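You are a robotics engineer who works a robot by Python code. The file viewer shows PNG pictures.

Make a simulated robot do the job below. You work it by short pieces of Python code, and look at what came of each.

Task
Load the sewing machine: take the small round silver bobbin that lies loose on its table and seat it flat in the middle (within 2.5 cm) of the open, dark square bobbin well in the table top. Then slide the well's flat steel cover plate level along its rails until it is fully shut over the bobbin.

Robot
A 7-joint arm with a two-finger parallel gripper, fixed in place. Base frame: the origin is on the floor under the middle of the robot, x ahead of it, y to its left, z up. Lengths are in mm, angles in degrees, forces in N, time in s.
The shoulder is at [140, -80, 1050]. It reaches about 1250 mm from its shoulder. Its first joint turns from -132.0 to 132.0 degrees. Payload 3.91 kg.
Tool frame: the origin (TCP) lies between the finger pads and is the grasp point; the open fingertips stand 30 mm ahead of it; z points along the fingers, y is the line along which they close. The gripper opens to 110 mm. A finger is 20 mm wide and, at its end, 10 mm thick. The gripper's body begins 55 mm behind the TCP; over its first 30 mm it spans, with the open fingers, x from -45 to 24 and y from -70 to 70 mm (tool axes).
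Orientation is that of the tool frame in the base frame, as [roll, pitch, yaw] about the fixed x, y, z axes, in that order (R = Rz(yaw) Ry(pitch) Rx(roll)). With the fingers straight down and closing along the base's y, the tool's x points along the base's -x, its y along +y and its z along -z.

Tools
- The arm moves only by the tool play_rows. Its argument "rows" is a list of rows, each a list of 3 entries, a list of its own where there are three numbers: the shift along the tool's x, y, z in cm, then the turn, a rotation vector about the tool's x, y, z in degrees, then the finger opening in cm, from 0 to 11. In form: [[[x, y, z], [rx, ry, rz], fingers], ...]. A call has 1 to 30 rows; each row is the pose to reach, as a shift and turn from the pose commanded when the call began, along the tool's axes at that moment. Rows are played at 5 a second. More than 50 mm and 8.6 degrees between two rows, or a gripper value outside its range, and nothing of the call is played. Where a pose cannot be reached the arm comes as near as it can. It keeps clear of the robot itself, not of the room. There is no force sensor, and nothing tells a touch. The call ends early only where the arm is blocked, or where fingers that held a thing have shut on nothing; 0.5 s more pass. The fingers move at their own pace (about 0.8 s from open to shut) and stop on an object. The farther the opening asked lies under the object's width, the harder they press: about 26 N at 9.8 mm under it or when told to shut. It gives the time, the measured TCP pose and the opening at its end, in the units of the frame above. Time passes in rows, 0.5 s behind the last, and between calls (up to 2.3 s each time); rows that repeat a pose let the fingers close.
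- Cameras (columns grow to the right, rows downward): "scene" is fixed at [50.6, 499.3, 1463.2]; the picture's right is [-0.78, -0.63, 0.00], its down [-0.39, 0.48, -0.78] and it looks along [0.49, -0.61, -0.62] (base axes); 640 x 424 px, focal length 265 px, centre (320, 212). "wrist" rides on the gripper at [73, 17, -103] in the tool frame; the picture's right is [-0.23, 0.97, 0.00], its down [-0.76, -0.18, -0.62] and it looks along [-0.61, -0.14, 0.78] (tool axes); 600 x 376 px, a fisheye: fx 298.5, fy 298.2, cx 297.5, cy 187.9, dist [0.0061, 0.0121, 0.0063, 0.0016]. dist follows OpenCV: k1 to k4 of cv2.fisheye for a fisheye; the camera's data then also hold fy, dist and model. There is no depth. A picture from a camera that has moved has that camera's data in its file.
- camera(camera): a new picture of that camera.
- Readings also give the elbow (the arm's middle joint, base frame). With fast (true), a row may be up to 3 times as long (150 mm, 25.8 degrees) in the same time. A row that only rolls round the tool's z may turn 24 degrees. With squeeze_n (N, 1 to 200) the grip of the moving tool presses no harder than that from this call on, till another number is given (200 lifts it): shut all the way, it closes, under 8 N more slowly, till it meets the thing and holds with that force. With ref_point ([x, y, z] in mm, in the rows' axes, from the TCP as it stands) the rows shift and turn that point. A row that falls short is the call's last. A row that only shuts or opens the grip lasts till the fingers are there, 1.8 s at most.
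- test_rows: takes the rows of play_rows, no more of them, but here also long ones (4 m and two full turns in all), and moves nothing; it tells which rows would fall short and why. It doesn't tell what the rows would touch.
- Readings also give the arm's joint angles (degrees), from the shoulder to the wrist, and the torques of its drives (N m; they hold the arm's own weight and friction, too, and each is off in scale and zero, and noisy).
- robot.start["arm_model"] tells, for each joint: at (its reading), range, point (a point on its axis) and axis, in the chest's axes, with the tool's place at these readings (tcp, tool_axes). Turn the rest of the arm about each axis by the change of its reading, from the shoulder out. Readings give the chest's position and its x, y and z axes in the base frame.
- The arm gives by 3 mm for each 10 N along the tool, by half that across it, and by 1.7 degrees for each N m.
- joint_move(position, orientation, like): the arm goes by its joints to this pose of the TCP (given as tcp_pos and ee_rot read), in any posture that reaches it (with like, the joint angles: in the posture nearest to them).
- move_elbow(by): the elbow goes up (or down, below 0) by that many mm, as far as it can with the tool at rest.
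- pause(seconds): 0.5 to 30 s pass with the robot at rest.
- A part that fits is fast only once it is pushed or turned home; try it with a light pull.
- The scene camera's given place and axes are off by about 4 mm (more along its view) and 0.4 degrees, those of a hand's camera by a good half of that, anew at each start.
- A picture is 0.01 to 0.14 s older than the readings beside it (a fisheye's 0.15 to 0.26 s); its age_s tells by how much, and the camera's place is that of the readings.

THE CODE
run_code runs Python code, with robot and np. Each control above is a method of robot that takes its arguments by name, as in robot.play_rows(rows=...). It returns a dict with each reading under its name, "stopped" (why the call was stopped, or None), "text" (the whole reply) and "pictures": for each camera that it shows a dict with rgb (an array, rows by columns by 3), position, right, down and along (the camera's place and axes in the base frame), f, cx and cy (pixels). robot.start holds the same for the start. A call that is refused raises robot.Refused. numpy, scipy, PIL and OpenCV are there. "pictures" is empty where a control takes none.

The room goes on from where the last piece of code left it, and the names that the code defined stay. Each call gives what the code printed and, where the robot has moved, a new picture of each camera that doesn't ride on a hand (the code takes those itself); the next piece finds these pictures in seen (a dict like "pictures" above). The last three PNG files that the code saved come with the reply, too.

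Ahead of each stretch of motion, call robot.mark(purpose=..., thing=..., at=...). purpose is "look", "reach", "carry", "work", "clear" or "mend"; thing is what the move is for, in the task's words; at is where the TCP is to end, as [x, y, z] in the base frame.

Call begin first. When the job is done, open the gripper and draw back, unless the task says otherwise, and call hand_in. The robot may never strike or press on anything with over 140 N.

Request:
begin()

```text
The code runs in /workdir/runs/start0.
t: 0.0
tcp_pos: [616.3, -228.1, 967.9]
ee_rot: [180.0, 0.1, -180.0]
gripper_width: 110.1
joint angles: [17.6, 14.8, 0.3, 131.0, -0.1, 34.1, -17.2]
joint torques: [-1.37, -21.59, 0.8, -10.78, -0.08, 0.16, -0.04]
elbow: [312.6, -132.4, 1564.2]
chest position: [139.9, -0.4, 1049.7]
chest axes: [[1.0, 0.0002, -0.0001], [-0.0002, 1.0, 0.0], [0.0001, 0.0, 1.0]]
at 0 s; pictures: scene
```

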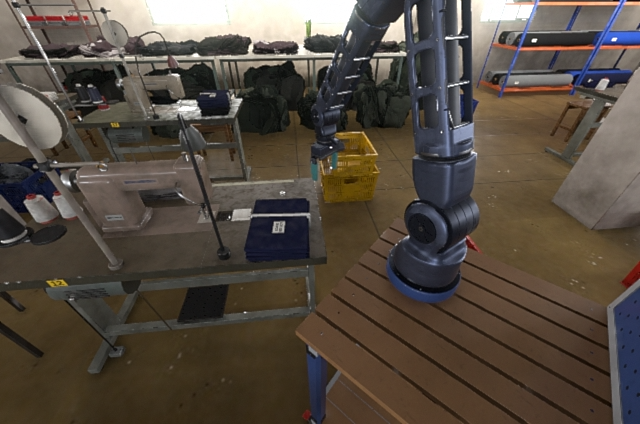

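```python
from PIL import Image
import cv2
print(robot.start.keys())
print(robot.start['arm_model'])
s=robot.camera(camera='scene'); w=robot.camera(camera='wrist')
S=s['pictures']['scene']; W=w['pictures']['wrist']
for P in (S,W): print({k:v for k,v in P.items() if k!='rgb'})
Image.fromarray(S['rgb']).crop((140,130,360,290)).resize((1320,960),Image.BICUBIC).save('s.png')
Image.fromarray(W['rgb']).resize((1200,752),Image.BICUBIC).save('w.png')
```

```text
dict_keys(['stopped', 'text', 't', 'tcp_pos', 'ee_rot', 'gripper_width', 'joint angles', 'joint torques', 'elbow', 'chest position', 'chest axes', 'pictures', 'arm_model'])
{'at': [17.56, 14.84, 0.3, 131.04, -0.14, 34.08, -17.17], 'range': [[-129.0, 129.0], [-84.0, 118.0], [-147.0, 147.0], [2.0, 147.0], [-164.0, 164.0], [-115.0, 115.0], [-172.0, 172.0]], 'point': [[0.0, -80.0, -169.8], [-0.1, -79.9, 0.2], [39.6, -92.5, 157.0], [173.1, -134.5, 511.5], [294.0, -171.9, 404.3], [475.9, -228.0, 123.3], [475.9, -228.1, 53.3]], 'axis': [[0.0001, 0.0, -1.0], [0.3017, 0.9534, 0.0], [0.2442, -0.0772, 0.9666], [0.2968, 0.9549, 0.0013], [0.536, -0.1654, -0.8279], [0.2949, 0.9555, 0.0], [0.0006, -0.0002, -1.0]], 'slides': [False, False, False, False, False, False, False], 'tcp': [476.0, -228.1, -81.7], 'tool_axes': [[-1.0, -0.0003, -0.0006], [-0.0003, 1.0, -0.0002], [0.0006, -0.0002, -1.0]]}
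{'position': array([  50.6,  499.3, 1463.2]), 'right': array([-0.7782, -0.6281,  0.    ]), 'down': array([-0.3894,  0.4825, -0.7845]), 'along': array([ 0.4927, -0.6105, -0.6201]), 'f': 264.6, 'cx': 320.0, 'cy': 212.0, 'age_s': 0.113}
{'position': array([ 542.5, -211.1, 1070.9]), 'right': array([2.275e-01, 9.737e-01, 4.000e-04]), 'down': array([ 0.7611, -0.1781,  0.6237]), 'along': array([ 0.6075, -0.1415, -0.7816]), 'f': 298.5, 'cx': 297.5, 'cy': 187.9, 'fy': 298.2, 'dist': array([0.0061, 0.0121, 0.0063, 0.0016]), 'model': 'fisheye', 'age_s': 0.223}
at 0 s; pictures: s.png, w.png
```

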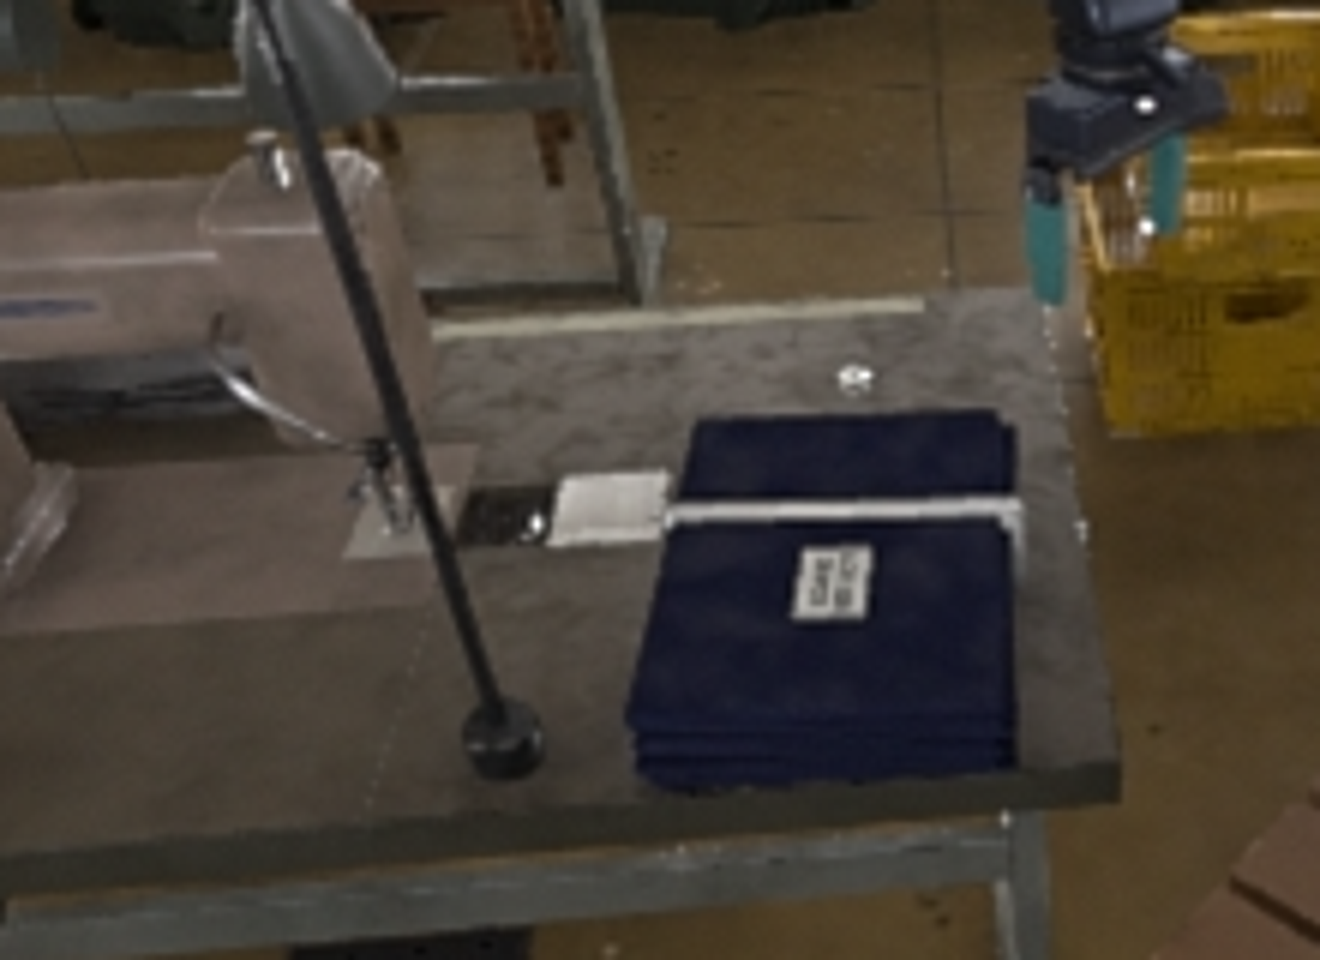

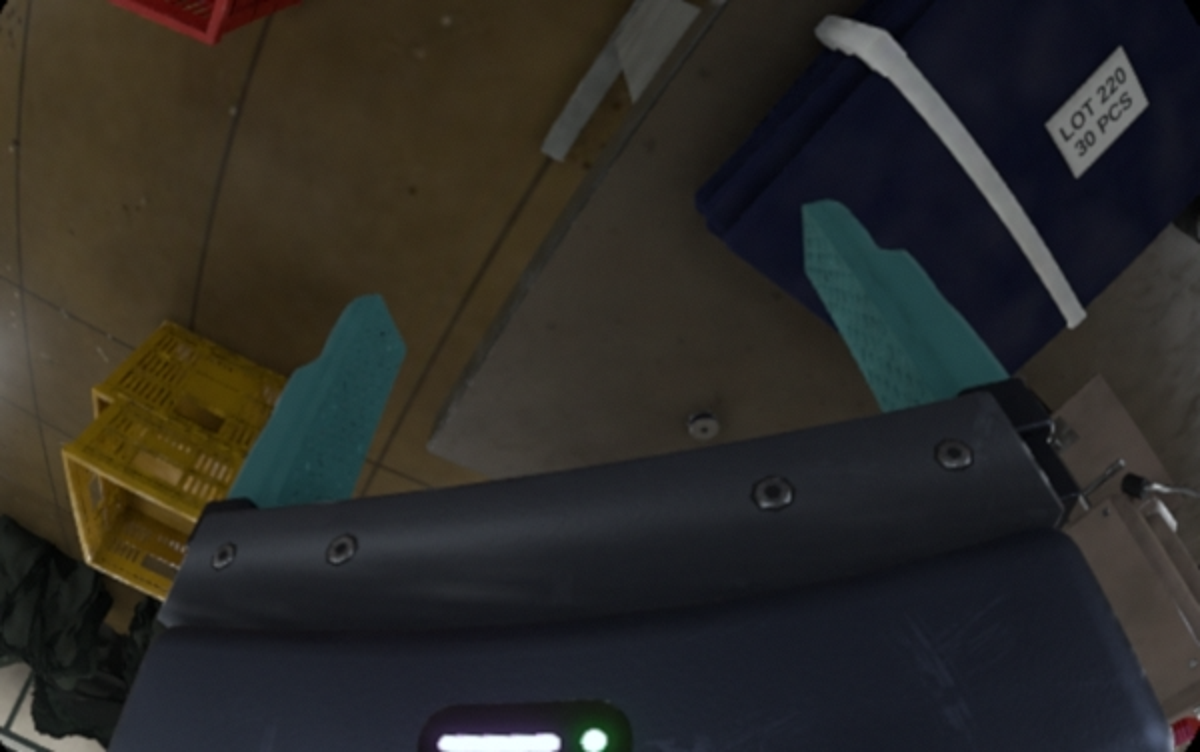

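```python
from scipy.spatial.transform import Rotation as Rot
def ray(P,u,v):
    if P.get('model')=='fisheye':
        K=np.array([[P['f'],0,P['cx']],[0,P['fy'],P['cy']],[0,0,1.]])
        x=(u-P['cx'])/P['f']; y=(v-P['cy'])/P['fy']; td=np.hypot(x,y); t=td; k=P['dist']
        for _ in range(30): t=td/(1+k[0]*t**2+k[1]*t**4+k[2]*t**6+k[3]*t**8)
        d=np.array([np.sin(t)*x/max(td,1e-9),np.sin(t)*y/max(td,1e-9),np.cos(t)])
    else:
        d=np.array([(u-P['cx'])/P['f'],(v-P['cy'])/P['f'],1.])
    d=d[0]*np.array(P['right'])+d[1]*np.array(P['down'])+d[2]*np.array(P['along'])
    return np.array(P['position'],float),d/np.linalg.norm(d)
def proj(P,X):
    d=np.array(X,float)-P['position']; x,y,z=d@P['right'],d@P['down'],d@P['along']
    if P.get('model')=='fisheye':
        r=np.hypot(x,y); t=np.arctan2(r,z); k=P['dist']; td=t*(1+k[0]*t**2+k[1]*t**4+k[2]*t**6+k[3]*t**8)
        return np.stack([P['cx']+P['f']*td*x/r,P['cy']+P['fy']*td*y/r],-1)
    return np.stack([P['cx']+P['f']*x/z,P['cy']+P['f']*y/z],-1)
def onz(P,u,v,z):
    o,d=ray(P,u,v); return o+d*(z-o[2])/d[2]
def tri(*obs):
    A=np.zeros((3,3));b=np.zeros(3);rs=[ray(*o) for o in obs]
    for o,d in rs:
        M=np.eye(3)-np.outer(d,d);A+=M;b+=M@o
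    X=np.linalg.solve(A,b)
    return X.round(1),[round(float(np.linalg.norm(np.cross(X-o,d))),1) for o,d in rs]
def crop(P,box,k,name,gain=1.0):
    a=np.clip(P['rgb'].astype(float)*gain,0,255).astype(np.uint8)
    Image.fromarray(a).crop(box).resize(((box[2]-box[0])*k,(box[3]-box[1])*k),Image.BICUBIC).save(name)
np.set_printoptions(suppress=True,precision=2)
sc=lambda x,y:(S,140+x/6-.5,130+y/6-.5)
wc=lambda x,y:(W,x/2-.5,y/2-.5)
print('bobbin',tri(sc(855,377),wc(704,426)))
print('table corner',tri(sc(1040,287),wc(428,448)))
print('cloth corner',tri(sc(997,410),wc(722,237)))
print('strap',tri(sc(668,515),wc(1076,320)))
print('label',tri(sc(807,547),wc(1077,178)),tri(sc(873,545),wc(1046,125)),tri(sc(866,618),wc(1121,46)),tri(sc(792,620),wc(1148,102)))
print('bed corner',tri(sc(480,443),wc(1098,376)))
crop(W,(320,185,385,240),14,'w.png',1.6)
crop(S,(190,190,300,240),12,'s.png',1.2)
```

```text
bobbin (array([ 849.5, -201.7,  755.6]), [0.8, 0.8])
table corner (array([ 843.2, -422.3,  737.2]), [0.0, 0.0])
cloth corner (array([ 675., -179.,  812.]), [1.2, 1.2])
strap (array([761.7,  47.3, 817.3]), [1.7, 1.7])
label (array([661.6,  18. , 823.3]), [1.0, 1.0]) (array([630.7,  -8.7, 823.9]), [1.3, 1.3]) (array([590.6,  39.5, 820.9]), [2.7, 2.7]) (array([622.4,  67.7, 819.9]), [1.0, 1.0])
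bed corner (array([848.1, 101.3, 833. ]), [30.9, 30.9])
at 0 s; pictures: w.png, s.png
```

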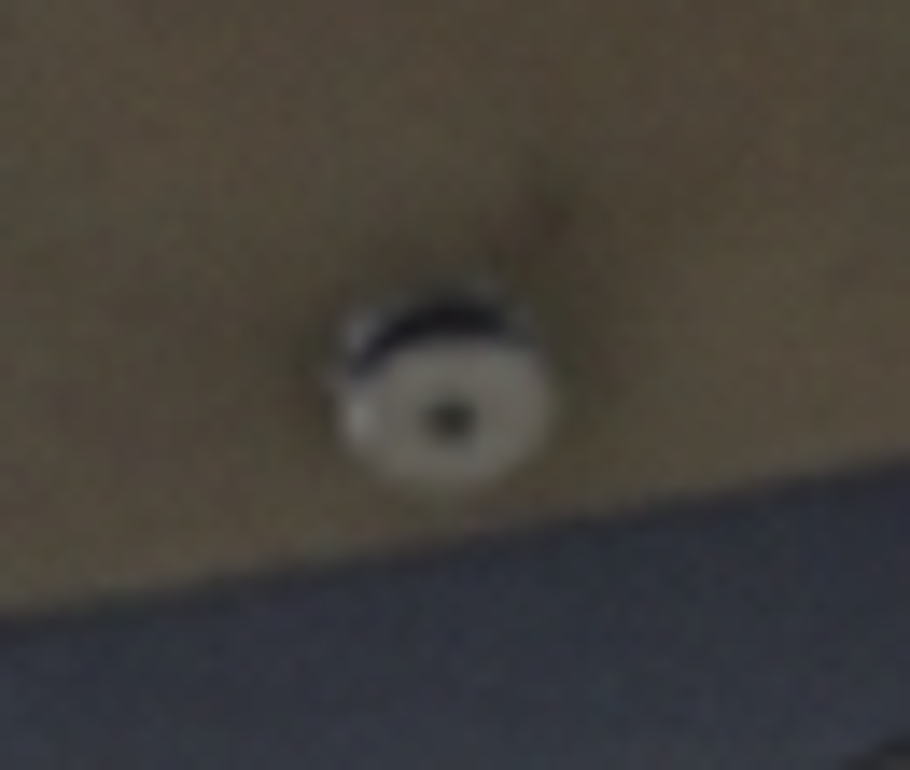

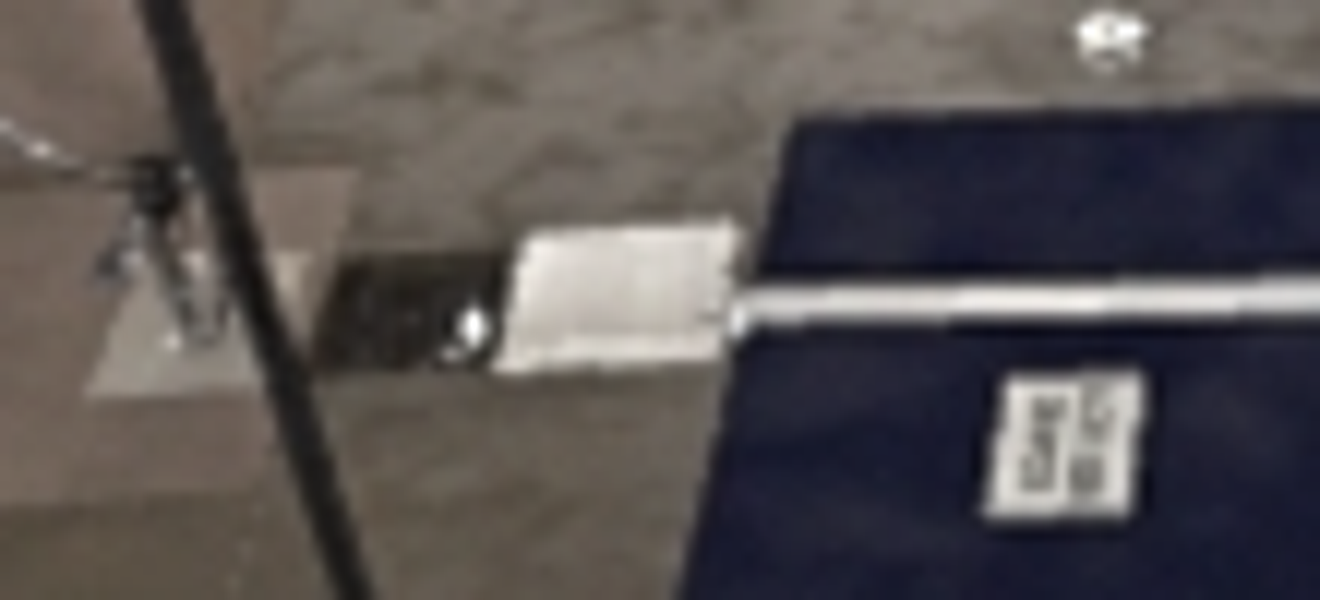

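```python
s2=lambda x,y:(S,190+x/12-.5,190+y/12-.5)
print('bobbin top',tri(s2(1110,30),(W,320+450/14-.5,185+415/14-.5)))
Z=750
for n,p in dict(w1=(345,257),w2=(510,252),w3=(495,370),w4=(310,372),p1=(525,235),p2=(738,220),p3=(722,355),p4=(497,372),needle=(205,340),bed=(360,168)).items(): print(n,onz(*s2(*p),Z))
for n,p in dict(c1=(1040,287),c2=(1120,762),e=(0,862),pole=(503,750),cloth1=(1015,770),cloth2=(645,790)).items(): print(n,onz(*sc(*p),Z))
def ortho(P,x0,x1,y0,y1,z,k,name,gain=1.):
    xs=np.arange(x0,x1,1/k); ys=np.arange(y1,y0,-1/k); X,Y=np.meshgrid(xs,ys)
    uv=proj(P,np.stack([X,Y,0*X+z],-1)).astype(np.float32)
    im=cv2.remap(P['rgb'],uv[...,0],uv[...,1],cv2.INTER_CUBIC)
    im=np.clip(im*gain,0,255).astype(np.uint8)
    if name: Image.fromarray(im).save(name)
    return im
ortho(S,400,1400,-500,500,Z,1,'o.png',1.3)
crop(S,(100,90,340,290),5,'s.png',1.3)
```

```text
bobbin top (array([ 850.1, -201.9,  757.7]), [1.3, 1.3])
w1 [968.04  70.44 750.  ]
w2 [923.74  30.89 750.  ]
w3 [872.32  75.18 750.  ]
w4 [921.54 116.29 750.  ]
p1 [927.88  21.2  750.  ]
p2 [874.13 -33.84 750.  ]
p3 [817.23  20.24 750.  ]
p4 [870.88  75.41 750.  ]
needle [965.52 129.34 750.  ]
bed [1010.63   34.82  750.  ]
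c1 [ 829.25 -406.06  750.  ]
c2 [438.55 -16.6  750.  ]
e [881.35 436.57 750.  ]
pole [733.55 209.15 750.  ]
cloth1 [483.23  27.58 750.  ]
cloth2 [641.97 175.64 750.  ]
at 0 s; pictures: o.png, s.png
```

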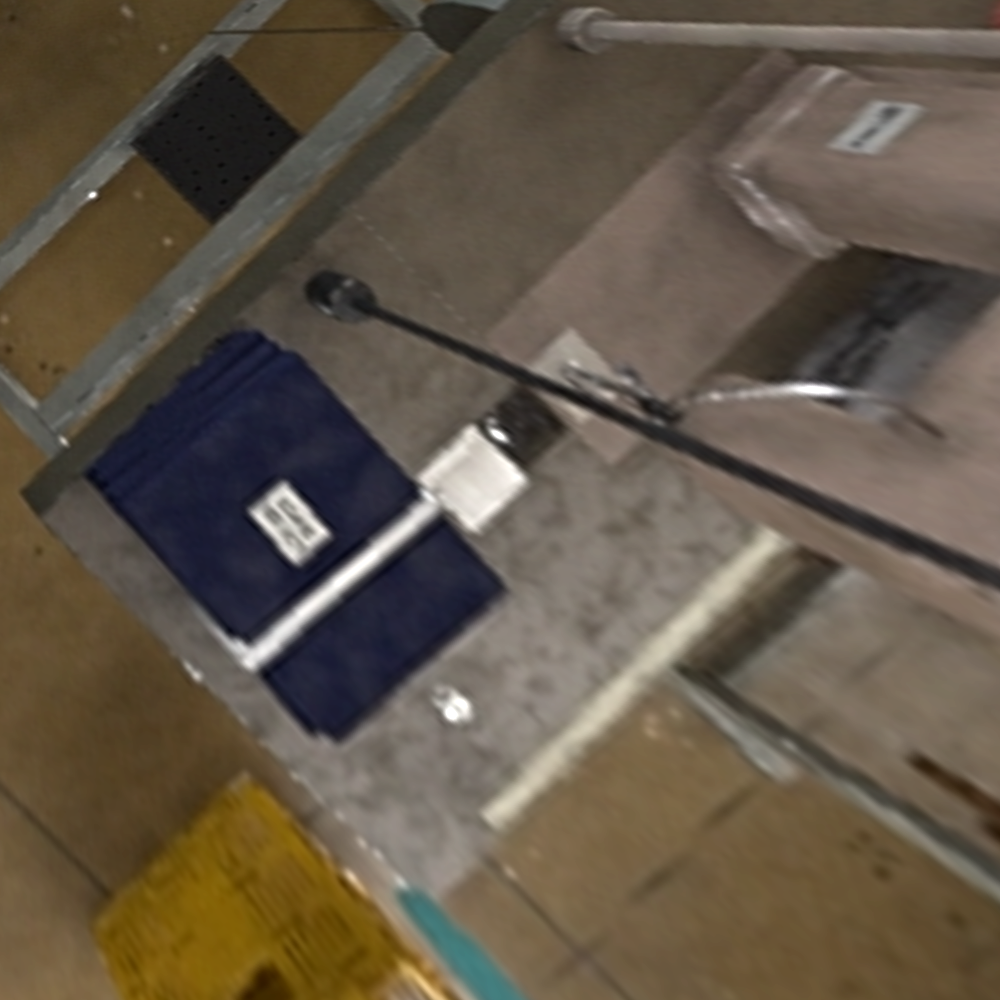

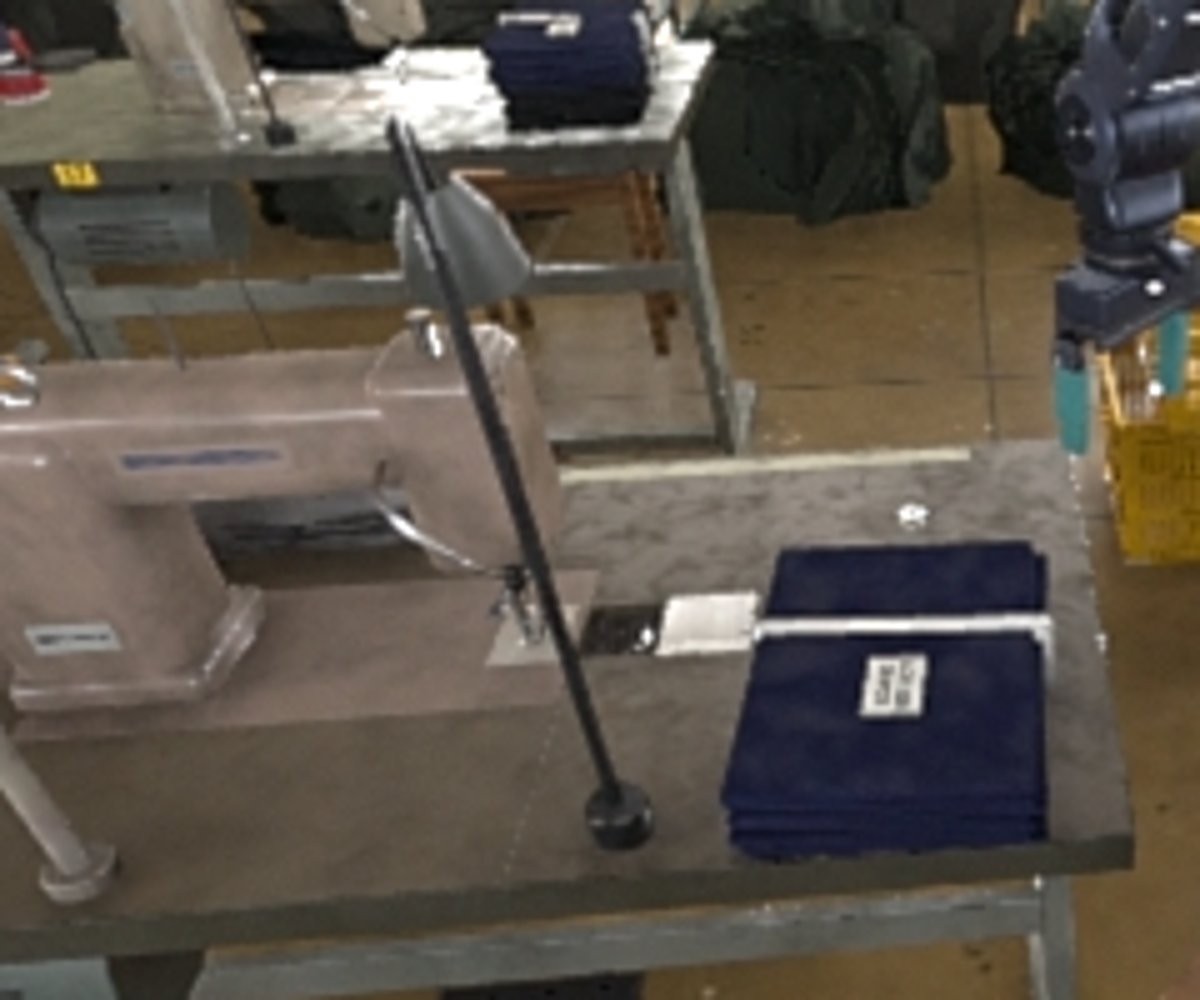

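```python
A=np.radians(45.5); U=np.array([np.cos(A),np.sin(A),0]); V=np.array([-np.sin(A),np.cos(A),0]); EZ=np.array([0,0,1.])
T=np.stack([U,V,EZ]); uv=lambda X:T@np.array(X); xy=lambda q:T.T@np.array(q,float)
s5=lambda x,y:(S,100+x/5-.5,90+y/5-.5)
print('well',uv([921,73,750]),'pole',uv([733,209,750]),'bob',uv([850,-202,757]),'needle',uv([965,129,750]))
for n,p in dict(poletop=(397,122),shadetop=(440,190),shader=(530,270),shadec=(470,280),headtopR=(520,335),headbotR=(565,530),knob=(420,318)).items():
    print(n,[uv(onz(*s5(*p),z)).round() for z in ((820,850,880) if n=='headbotR' else (980,1020,1060,1100,1140,1180))])
crop(W,(480,150,600,376),5,'w.png',1.8)
crop(S,(290,20,400,190),6,'s.png',1.8)
```

```text
well [ 697.6  -605.74  750.  ] pole [ 662.84 -376.32  750.  ] bob [ 451.7  -747.85  757.  ] needle [ 768.39 -597.87  750.  ]
poletop [array([  998., -1255.,   980.]), array([  948., -1125.,  1020.]), array([ 898., -995., 1060.]), array([ 847., -865., 1100.]), array([ 797., -735., 1140.]), array([ 747., -606., 1180.])]
shadetop [array([  894., -1037.,   980.]), array([ 853., -926., 1020.]), array([ 811., -814., 1060.]), array([ 770., -702., 1100.]), array([ 728., -590., 1140.]), array([ 686., -478., 1180.])]
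shader [array([ 764., -831.,  980.]), array([ 733., -737., 1020.]), array([ 702., -642., 1060.]), array([ 671., -547., 1100.]), array([ 641., -452., 1140.]), array([ 610., -357., 1180.])]
shadec [array([ 811., -816.,  980.]), array([ 776., -723., 1020.]), array([ 741., -629., 1060.]), array([ 707., -535., 1100.]), array([ 672., -442., 1140.]), array([ 637., -348., 1180.])]
headtopR [array([ 744., -703.,  980.]), array([ 715., -619., 1020.]), array([ 686., -535., 1060.]), array([ 657., -451., 1100.]), array([ 627., -367., 1140.]), array([ 598., -282., 1180.])]
headbotR [array([ 740., -659.,  820.]), array([ 723., -614.,  850.]), array([ 707., -569.,  880.])]
knob [array([ 833., -744.,  980.]), array([ 796., -657., 1020.]), array([ 760., -569., 1060.]), array([ 723., -482., 1100.]), array([ 687., -394., 1140.]), array([ 650., -306., 1180.])]
at 0 s; pictures: w.png, s.png
```

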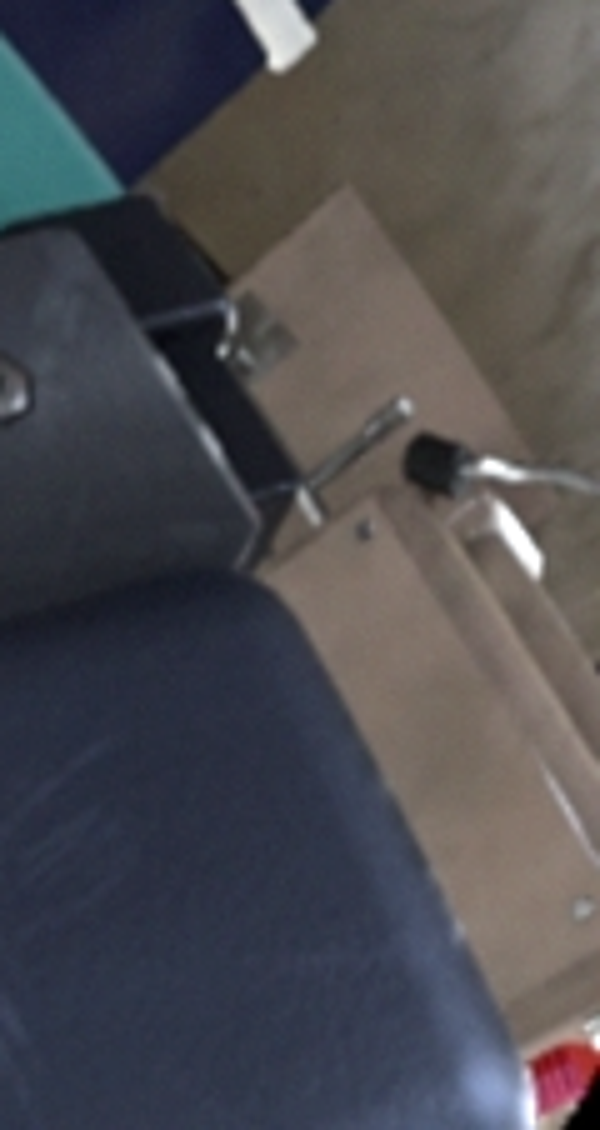

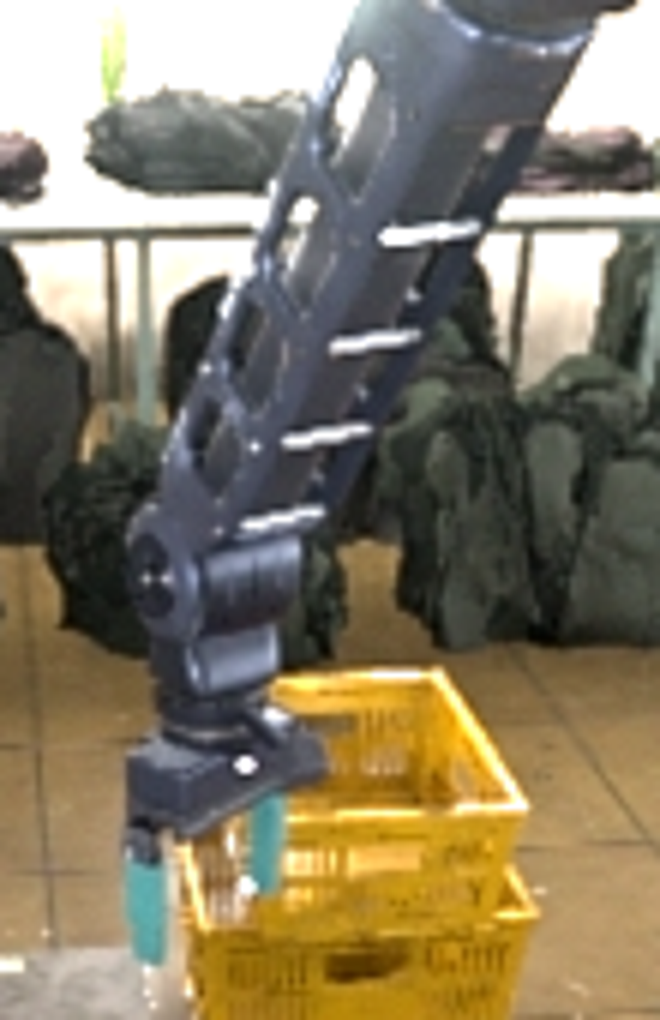

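```python
from scipy.spatial.transform import Slerp
def Rof(e): return Rot.from_euler('xyz',e,degrees=True).as_matrix()
R0=np.diag([-1.,1,-1])
def Rtool(yaw,tilt,roll=0):
    # tool -x heads to yaw; fingers lean toward that heading by tilt
    return Rot.from_euler('z',yaw,degrees=True).as_matrix()@Rot.from_euler('x',roll,degrees=True).as_matrix()@Rot.from_euler('y',-tilt,degrees=True).as_matrix()@R0
cmd=dict(p=np.array(robot.start['tcp_pos'],float),R=Rof(robot.start['ee_rot']),g=110.)
Rw=Rof(w['ee_rot']); pw=np.array(w['tcp_pos'])
camT={k:Rw.T@W[k] for k in('right','down','along')}; camT['position']=Rw.T@(W['position']-pw)
def camat(p,R):
    P=dict(W); 
    for k in('right','down','along'): P[k]=R@camT[k]
    P['position']=p+R@camT['position']; return P
def mkrows(poses):
    return [[list(map(float,cmd['R'].T@(p-cmd['p'])/10)),list(map(float,Rot.from_matrix(cmd['R'].T@R).as_rotvec(degrees=True))),float(g/10)] for p,R,g in poses]
def path(p,R=None,g=None,n=10,ctrl=()):
    R=cmd['R'] if R is None else R; g=cmd['g'] if g is None else g
    sl=Slerp([0,1],Rot.from_matrix([cmd['R'],R])); out=[]
    for i in range(1,n+1):
        t=i/n; s=t*t*(3-2*t)
        pts=[cmd['p']]+[np.array(c,float) for c in ctrl]+[np.array(p,float)]
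        while len(pts)>1: pts=[a+(b-a)*s for a,b in zip(pts,pts[1:])]
        out.append((pts[0],sl(min(s,1)).as_matrix(),cmd['g']+(g-cmd['g'])*s))
    return out
def play(poses,**kw):
    global last
    r=robot.play_rows(rows=mkrows(poses),**kw); last=r
    if r['stopped'] is None: cmd.update(p=poses[-1][0].copy(),R=poses[-1][1].copy(),g=poses[-1][2])
    else: cmd.update(p=np.array(r['tcp_pos'],float),R=Rof(r['ee_rot']),g=poses[-1][2])
    print(r['text']); print('cmd',cmd['p'],'err(uvz)',uv(np.array(r['tcp_pos'])-cmd['p']),'rot err',Rot.from_matrix(cmd['R'].T@Rof(r['ee_rot'])).as_rotvec(degrees=True))
    return r
def wrist():
    r=robot.camera(camera='wrist'); P=r['pictures']['wrist']; P['tcp']=np.array(r['tcp_pos']); P['R']=Rof(r['ee_rot']); return P
W['tcp']=pw;W['R']=Rw
Rg=Rtool(45.5,20)
bob=np.array([850,-202,752.])
for d in (80,110,150):
    p=bob-Rg[:,2]*(30+d); P=camat(p,Rg)
    print(d,p,[proj(P,X).round() for X in (bob,[921,73,750],xy([625,-606,750]),xy([722,-606,845]),xy([568,-607,820]))])
p=bob-Rg[:,2]*(30+90)
print(robot.test_rows(rows=mkrows(path(p,Rg,50,12)))['text'])
print(robot.test_rows(rows=mkrows([(p,Rg,50),(xy([688,-606,766]),Rg,50)]))['text'])
```

```text
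Traceback (most recent call last):
  File "code5", line 9, in <module>
    Rw=Rof(w['ee_rot']); pw=np.array(w['tcp_pos'])
           ~^^^^^^^^^^
KeyError: 'ee_rot'
at 0 s; pictures: none, as the robot has not moved
```

```python
print(w.keys(), w['text'])
last=robot.start
Rw=Rof(last['ee_rot']); pw=np.array(last['tcp_pos'])
camT={k:Rw.T@W[k] for k in('right','down','along')}; camT['position']=Rw.T@(W['position']-pw)
print(camT)
def camat(p,R):
    P=dict(W); 
    for k in('right','down','along'): P[k]=R@camT[k]
    P['position']=p+R@camT['position']; return P
def mkrows(poses):
    return [[list(map(float,cmd['R'].T@(p-cmd['p'])/10)),list(map(float,Rot.from_matrix(cmd['R'].T@R).as_rotvec(degrees=True))),float(g/10)] for p,R,g in poses]
def path(p,R=None,g=None,n=10,ctrl=()):
    R=cmd['R'] if R is None else R; g=cmd['g'] if g is None else g
    sl=Slerp([0,1],Rot.from_matrix([cmd['R'],R])); out=[]
    for i in range(1,n+1):
        t=i/n; s=t*t*(3-2*t)
        pts=[cmd['p']]+[np.array(c,float) for c in ctrl]+[np.array(p,float)]
        while len(pts)>1: pts=[a+(b-a)*s for a,b in zip(pts,pts[1:])]
        out.append((pts[0],sl(min(s,1)).as_matrix(),cmd['g']+(g-cmd['g'])*s))
    return out
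def play(poses,**kw):
    global last
    r=robot.play_rows(rows=mkrows(poses),**kw); last=r
    if r['stopped'] is None: cmd.update(p=poses[-1][0].copy(),R=poses[-1][1].copy(),g=poses[-1][2])
    else: cmd.update(p=np.array(r['tcp_pos'],float),R=Rof(r['ee_rot']),g=poses[-1][2])
    print(r['text']); print('cmd',cmd['p'],'err(uvz)',uv(np.array(r['tcp_pos'])-cmd['p']),'rot err',Rot.from_matrix(cmd['R'].T@Rof(r['ee_rot'])).as_rotvec(degrees=True))
    return r
def wrist():
    r=robot.camera(camera='wrist'); P=r['pictures']['wrist']; P['tcp']=np.array(last['tcp_pos']); P['R']=Rof(last['ee_rot']); return P
W['tcp']=pw;W['R']=Rw
Rg=Rtool(45.5,20)
print(Rg)
bob=np.array([850,-202,752.])
for d in (80,110,150):
    p=bob-Rg[:,2]*(30+d); P=camat(p,Rg)
    print(d,p,[proj(P,X).round() for X in (bob,[921,73,750],xy([625,-606,750]),xy([722,-606,845]),xy([568,-607,820]))])
p=bob-Rg[:,2]*(30+90)
print(robot.test_rows(rows=mkrows(path(p,Rg,50,12)))['text'])
print(robot.test_rows(rows=mkrows([(p,Rg,50),(xy([688,-606,766]),Rg,50)]))['text'])
```

```text
dict_keys(['stopped', 'text', 'taken', 'pictures']) taken
{'right': array([-0.23,  0.97, -0.  ]), 'down': array([-0.76, -0.18, -0.62]), 'along': array([-0.61, -0.14,  0.78]), 'position': array([  73.62,   17.  , -103.13])}
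[[-0.66 -0.71  0.24]
 [-0.67  0.7   0.24]
 [-0.34  0.   -0.94]]
80 [ 823.63 -228.83  855.37] [array([298.,  89.]), array([430., 204.]), array([440., 177.]), array([444., 271.]), array([471., 206.])]
110 [ 816.44 -236.15  883.56] [array([298.,  77.]), array([424., 191.]), array([432., 164.]), array([438., 255.]), array([459., 187.])]
150 [ 806.85 -245.91  921.14] [array([298.,  65.]), array([416., 175.]), array([422., 148.]), array([430., 235.]), array([445., 165.])]
every row is in reach
every row is in reach
at 0 s; pictures: scene
```

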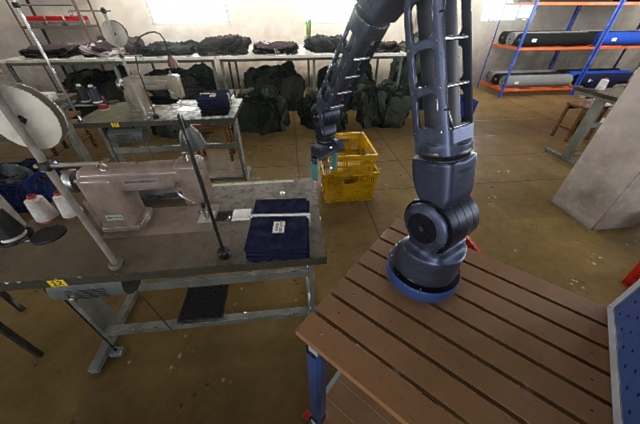

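```python
robot.mark(purpose='reach',thing='bobbin',at=[844,-208,778])
play(path(bob-Rg[:,2]*140,Rg,42,10))
W1=wrist()
crop(W1,(0,0,600,376),2,'w.png',1.4)
crop(W1,(380,130,500,220),10,'w2.png',1.6)
```

```text
t: 2.8
tcp_pos: [817.6, -235.7, 882.7]
ee_rot: [179.8, 19.7, -134.5]
gripper_width: 41.3
joint angles: [38.5, 38.0, 26.0, 111.1, 5.0, 25.4, -68.6]
joint torques: [-0.54, -32.51, 6.22, -10.59, 0.23, -0.05, 0.05]
elbow: [436.3, -290.5, 1450.6]
joints allow a turn about the tool's z of: [290.0, -160.0]
chest position: [139.9, -0.5, 1049.7]
chest axes: [[1.0, 0.0002, -0.0001], [-0.0002, 1.0, 0.0001], [0.0001, -0.0001, 1.0]]
cmd [ 816.44 -236.15  883.56] err(uvz) [ 1.14 -0.51 -0.86] rot err [-0.2  0.3  0. ]
at 3 s; pictures: scene, w.png, w2.png
```

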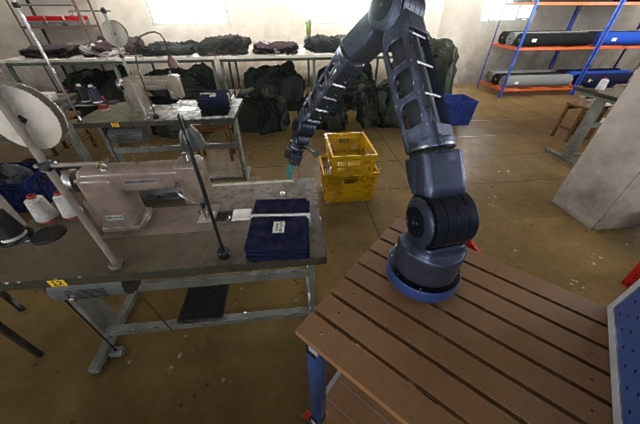

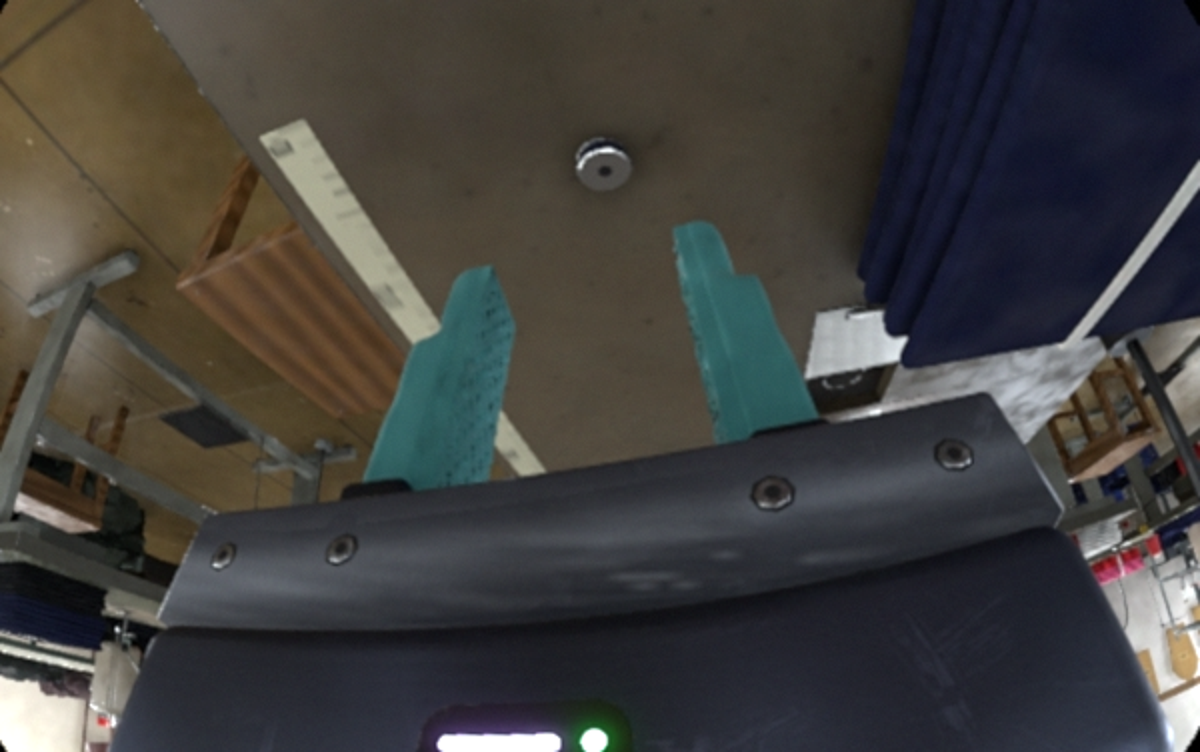

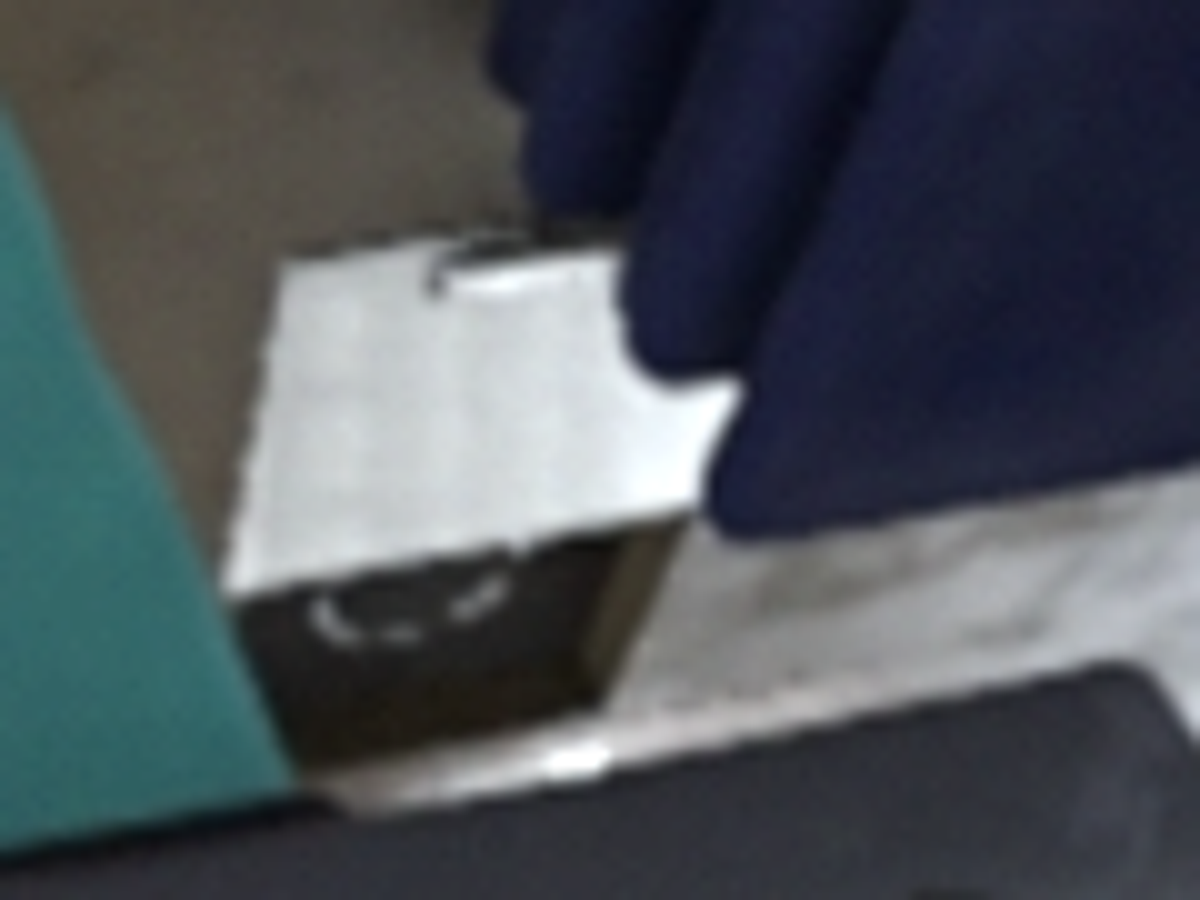

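```python
def wavg(n=5):
    Ps=[wrist() for _ in range(n)]; P=dict(Ps[-1]); P['rgb']=np.mean([q['rgb'] for q in Ps],0).round().astype(np.uint8); return P
W1=wavg()
crop(W1,(275,55,330,110),16,'w.png',1.6)
crop(W1,(170,95,420,255),5,'w2.png',1.8)
S1=seen['scene']
crop(S1,(265,110,335,205),10,'s.png',1.8)
w1=lambda x,y:(W1,380+x/10-.5,130+y/10-.5)
for n,a,b in (('p2',(738,220),(280,263)),('p1',(525,235),(222,600)),('w4',(310,372),(602,712)),('p4',(497,372),(700,510))):
    X,e=tri(s2(*a),w1(*b)); print(n,uv(X),e)
```

```text
p2 [ 588.66 -643.68  754.  ] [1.5, 1.5]
p1 [ 665.66 -644.42  754.3 ] [2.3, 2.3]
w4 [ 728.58 -573.34  754.  ] [1.8, 1.8]
p4 [ 666.31 -569.75  752.9 ] [3.9, 3.9]
at 3 s; pictures: w.png, w2.png, s.png
```

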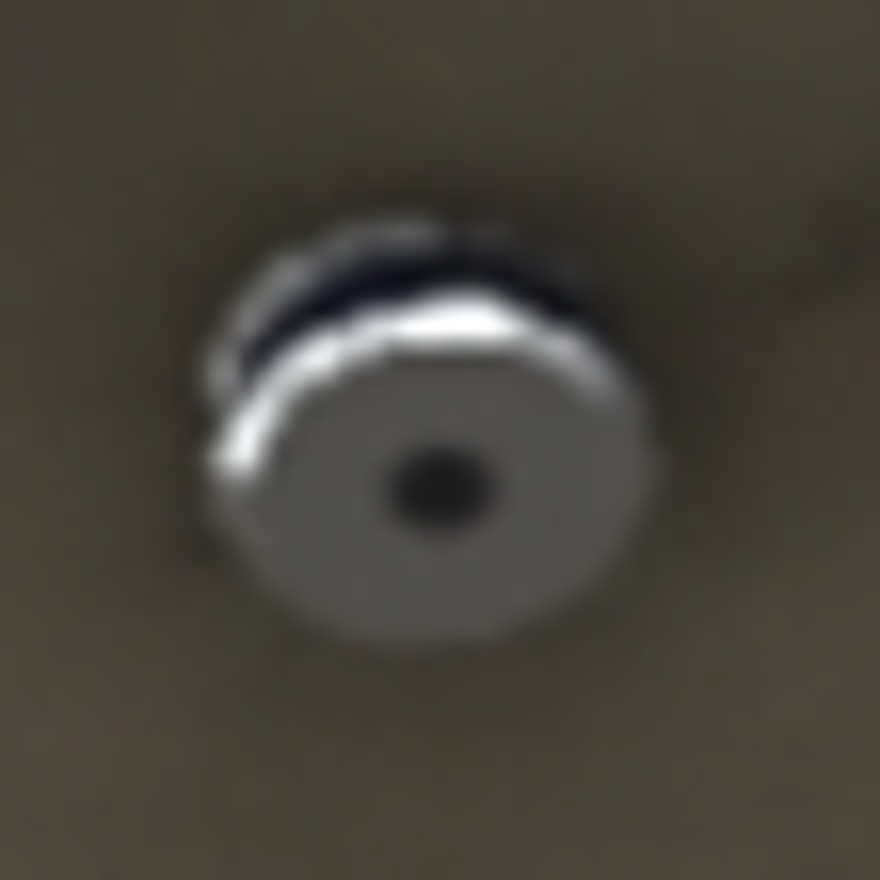

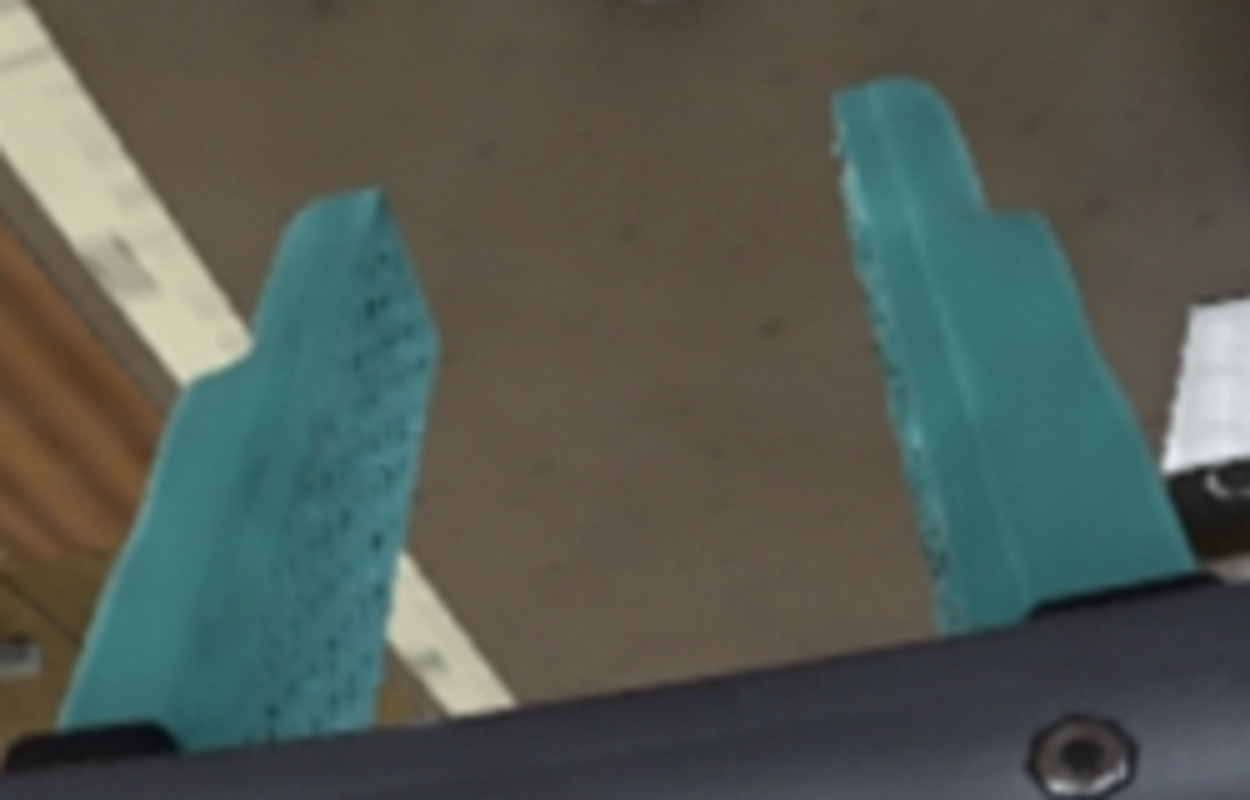

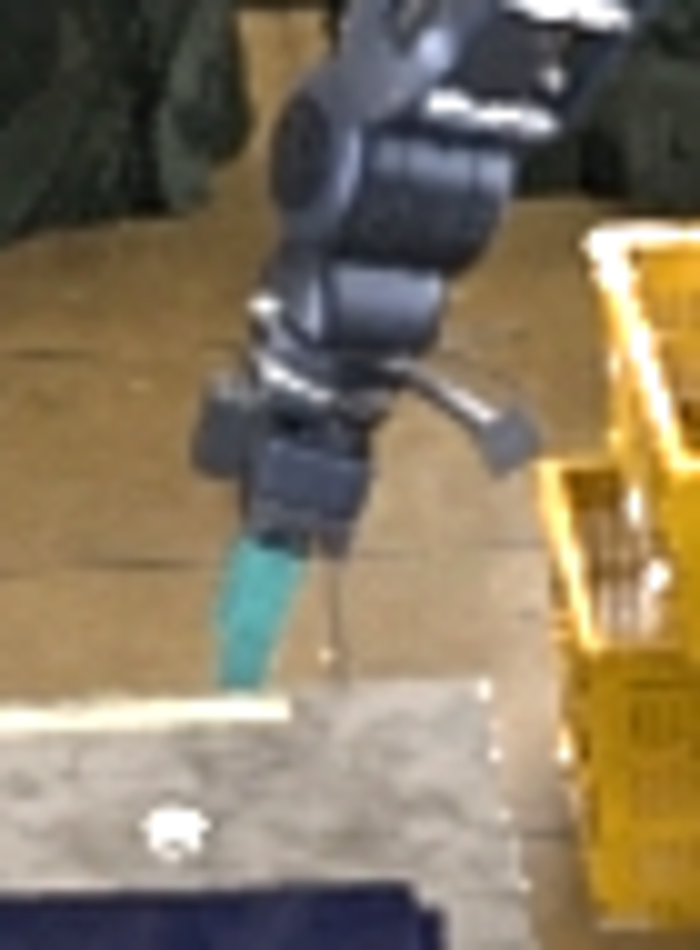

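```python
b1=lambda x,y:(W1,275+x/16-.5,55+y/16-.5)
ob0=(W,320+451/14-.5,185+418/14-.5)
print(tri(ob0,b1(441,489)), tri(s2(1110,30),b1(441,489)), tri(ob0,b1(441,489),s2(1110,30)))
for z in (758,762):
    c=onz(*b1(441,489),z); print(z,c,uv(c),[np.linalg.norm(onz(*b1(*q),z)-c).round(1) for q in ((210,490),(660,470),(430,645),(450,345))])
def toolpt(P,u,v,axis,val):
    o,d=ray(P,u,v); o=P['R'].T@(o-P['tcp']); d=P['R'].T@d
    return o+d*(val-o[axis])/d[axis]
f1=lambda x,y:(W1,170+x/5-.5,95+y/5-.5)
print('L tip near',toolpt(*f1(381,187),1,-20.65),toolpt(*f1(381,187),2,30))
print('L tip far',toolpt(*f1(440,340),1,-20.65),toolpt(*f1(440,340),2,30))
print('L far base',toolpt(*f1(372,725),1,-20.65))
print('R tip near',toolpt(*f1(833,93),2,30), 'outer',toolpt(*f1(935,82),0,8), 'step',toolpt(*f1(985,210),0,10),toolpt(*f1(1040,213),0,10))
print('open L',toolpt(*wc(378,294),2,30),toolpt(*wc(406,350),2,30),'R',toolpt(*wc(803,205),2,30),toolpt(*wc(804,270),2,30))
print('well floor corner', [uv(onz(*w1(578,660),z)) for z in (740,735,730,725)], uv(onz(*w1(602,712),752)))
print('ring',[ [uv(onz(*w1(*q),z)).round() for q in((318,605),(400,635),(520,550))] for z in (740,735)])
print('ridge',[uv(onz(*w1(*q),z)).round() for q,z in(((435,260),754),((440,295),759),((600,275),759))])
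print('cloth',[uv(onz(*w1(*q),z)).round() for q,z in(((740,540),820),((1200,462),820),((495,80),760))])
```

```text
(array([ 845.5, -201.5,  765.8]), [0.9, 0.9]) (array([ 847.6, -199. ,  760.4]), [1.8, 1.8]) (array([ 848.1, -200.2,  760.7]), [1.9, 1.9, 2.3])
758 [ 851.07 -196.77  758.  ] [ 456.18 -744.94  758.  ] [np.float64(11.9), np.float64(11.4), np.float64(10.6), np.float64(9.4)]
762 [ 848.66 -198.83  762.  ] [ 453.02 -744.66  762.  ] [np.float64(11.7), np.float64(11.1), np.float64(10.4), np.float64(9.2)]
L tip near [ 16.28 -20.65  20.05] [ 11.63 -23.73  30.  ]
L tip far [ -2.05 -20.65  20.87] [ -7.64 -23.46  30.  ]
L far base [ -2.28 -20.65 -29.95]
R tip near [11.41 22.27 30.  ] outer [ 8.   32.92 35.43] step [10.   32.19  5.03] [10.   36.47  2.99]
open L [ 11.56 -57.64  30.  ] [ -7.7  -57.47  30.  ] R [11.42 54.59 30.  ] [-7.12 53.88 30.  ]
well floor corner [array([ 740.51, -571.06,  740.  ]), array([ 750.75, -567.33,  735.  ]), array([ 760.99, -563.6 ,  730.  ]), array([ 771.23, -559.87,  725.  ])] [ 736.72 -571.41  752.  ]
ring [[array([ 704., -622.,  740.]), array([ 719., -606.,  740.]), array([ 699., -589.,  740.])], [array([ 713., -620.,  735.]), array([ 729., -603.,  735.]), array([ 708., -586.,  735.])]]
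ridge [array([ 596., -623.,  754.]), array([ 596., -624.,  759.]), array([ 598., -602.,  759.])]
cloth [array([ 557., -617.,  820.]), array([ 561., -559.,  820.]), array([ 555., -624.,  760.])]
at 3 s; pictures: none, as the robot has not moved
```

```python
def multi(items,k,name,gain=1.8):
    ims=[]
    for P,box in items:
        a=np.clip(P['rgb'].astype(float)*gain,0,255).astype(np.uint8)
        ims.append(np.array(Image.fromarray(a).crop(box).resize(((box[2]-box[0])*k,(box[3]-box[1])*k),Image.BICUBIC)))
    Image.fromarray(np.hstack(ims)).save(name)
multi([(W,(140,135,210,205)),(W,(395,90,465,160))],10,'a.png')
multi([(W1,(200,120,270,190)),(W1,(325,100,395,170))],10,'b.png')
for g,P in((110.1,W),(41.3,W1)):
    for s_ in(-1,1):
        print(g,s_,[proj(P,P['tcp']+P['R']@np.array(q)).round(1) for q in((10,s_*g/2,30),(-10,s_*g/2,30),(10,s_*(g/2+10),30))])
```

```text
110.1 -1 [array([193.8, 147.8]), array([207.8, 176.9]), array([178.2, 151.9])]
110.1 1 [array([402.1, 104.5]), array([403.8, 138.9]), array([420.8, 101.6])]
41.3 -1 [array([252.4, 133.3]), array([263.7, 165. ]), array([234.1, 137.6])]
41.3 1 [array([333.3, 116.3]), array([339.6, 150.2]), array([353.3, 112.6])]
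at 3 s; pictures: a.png, b.png
```

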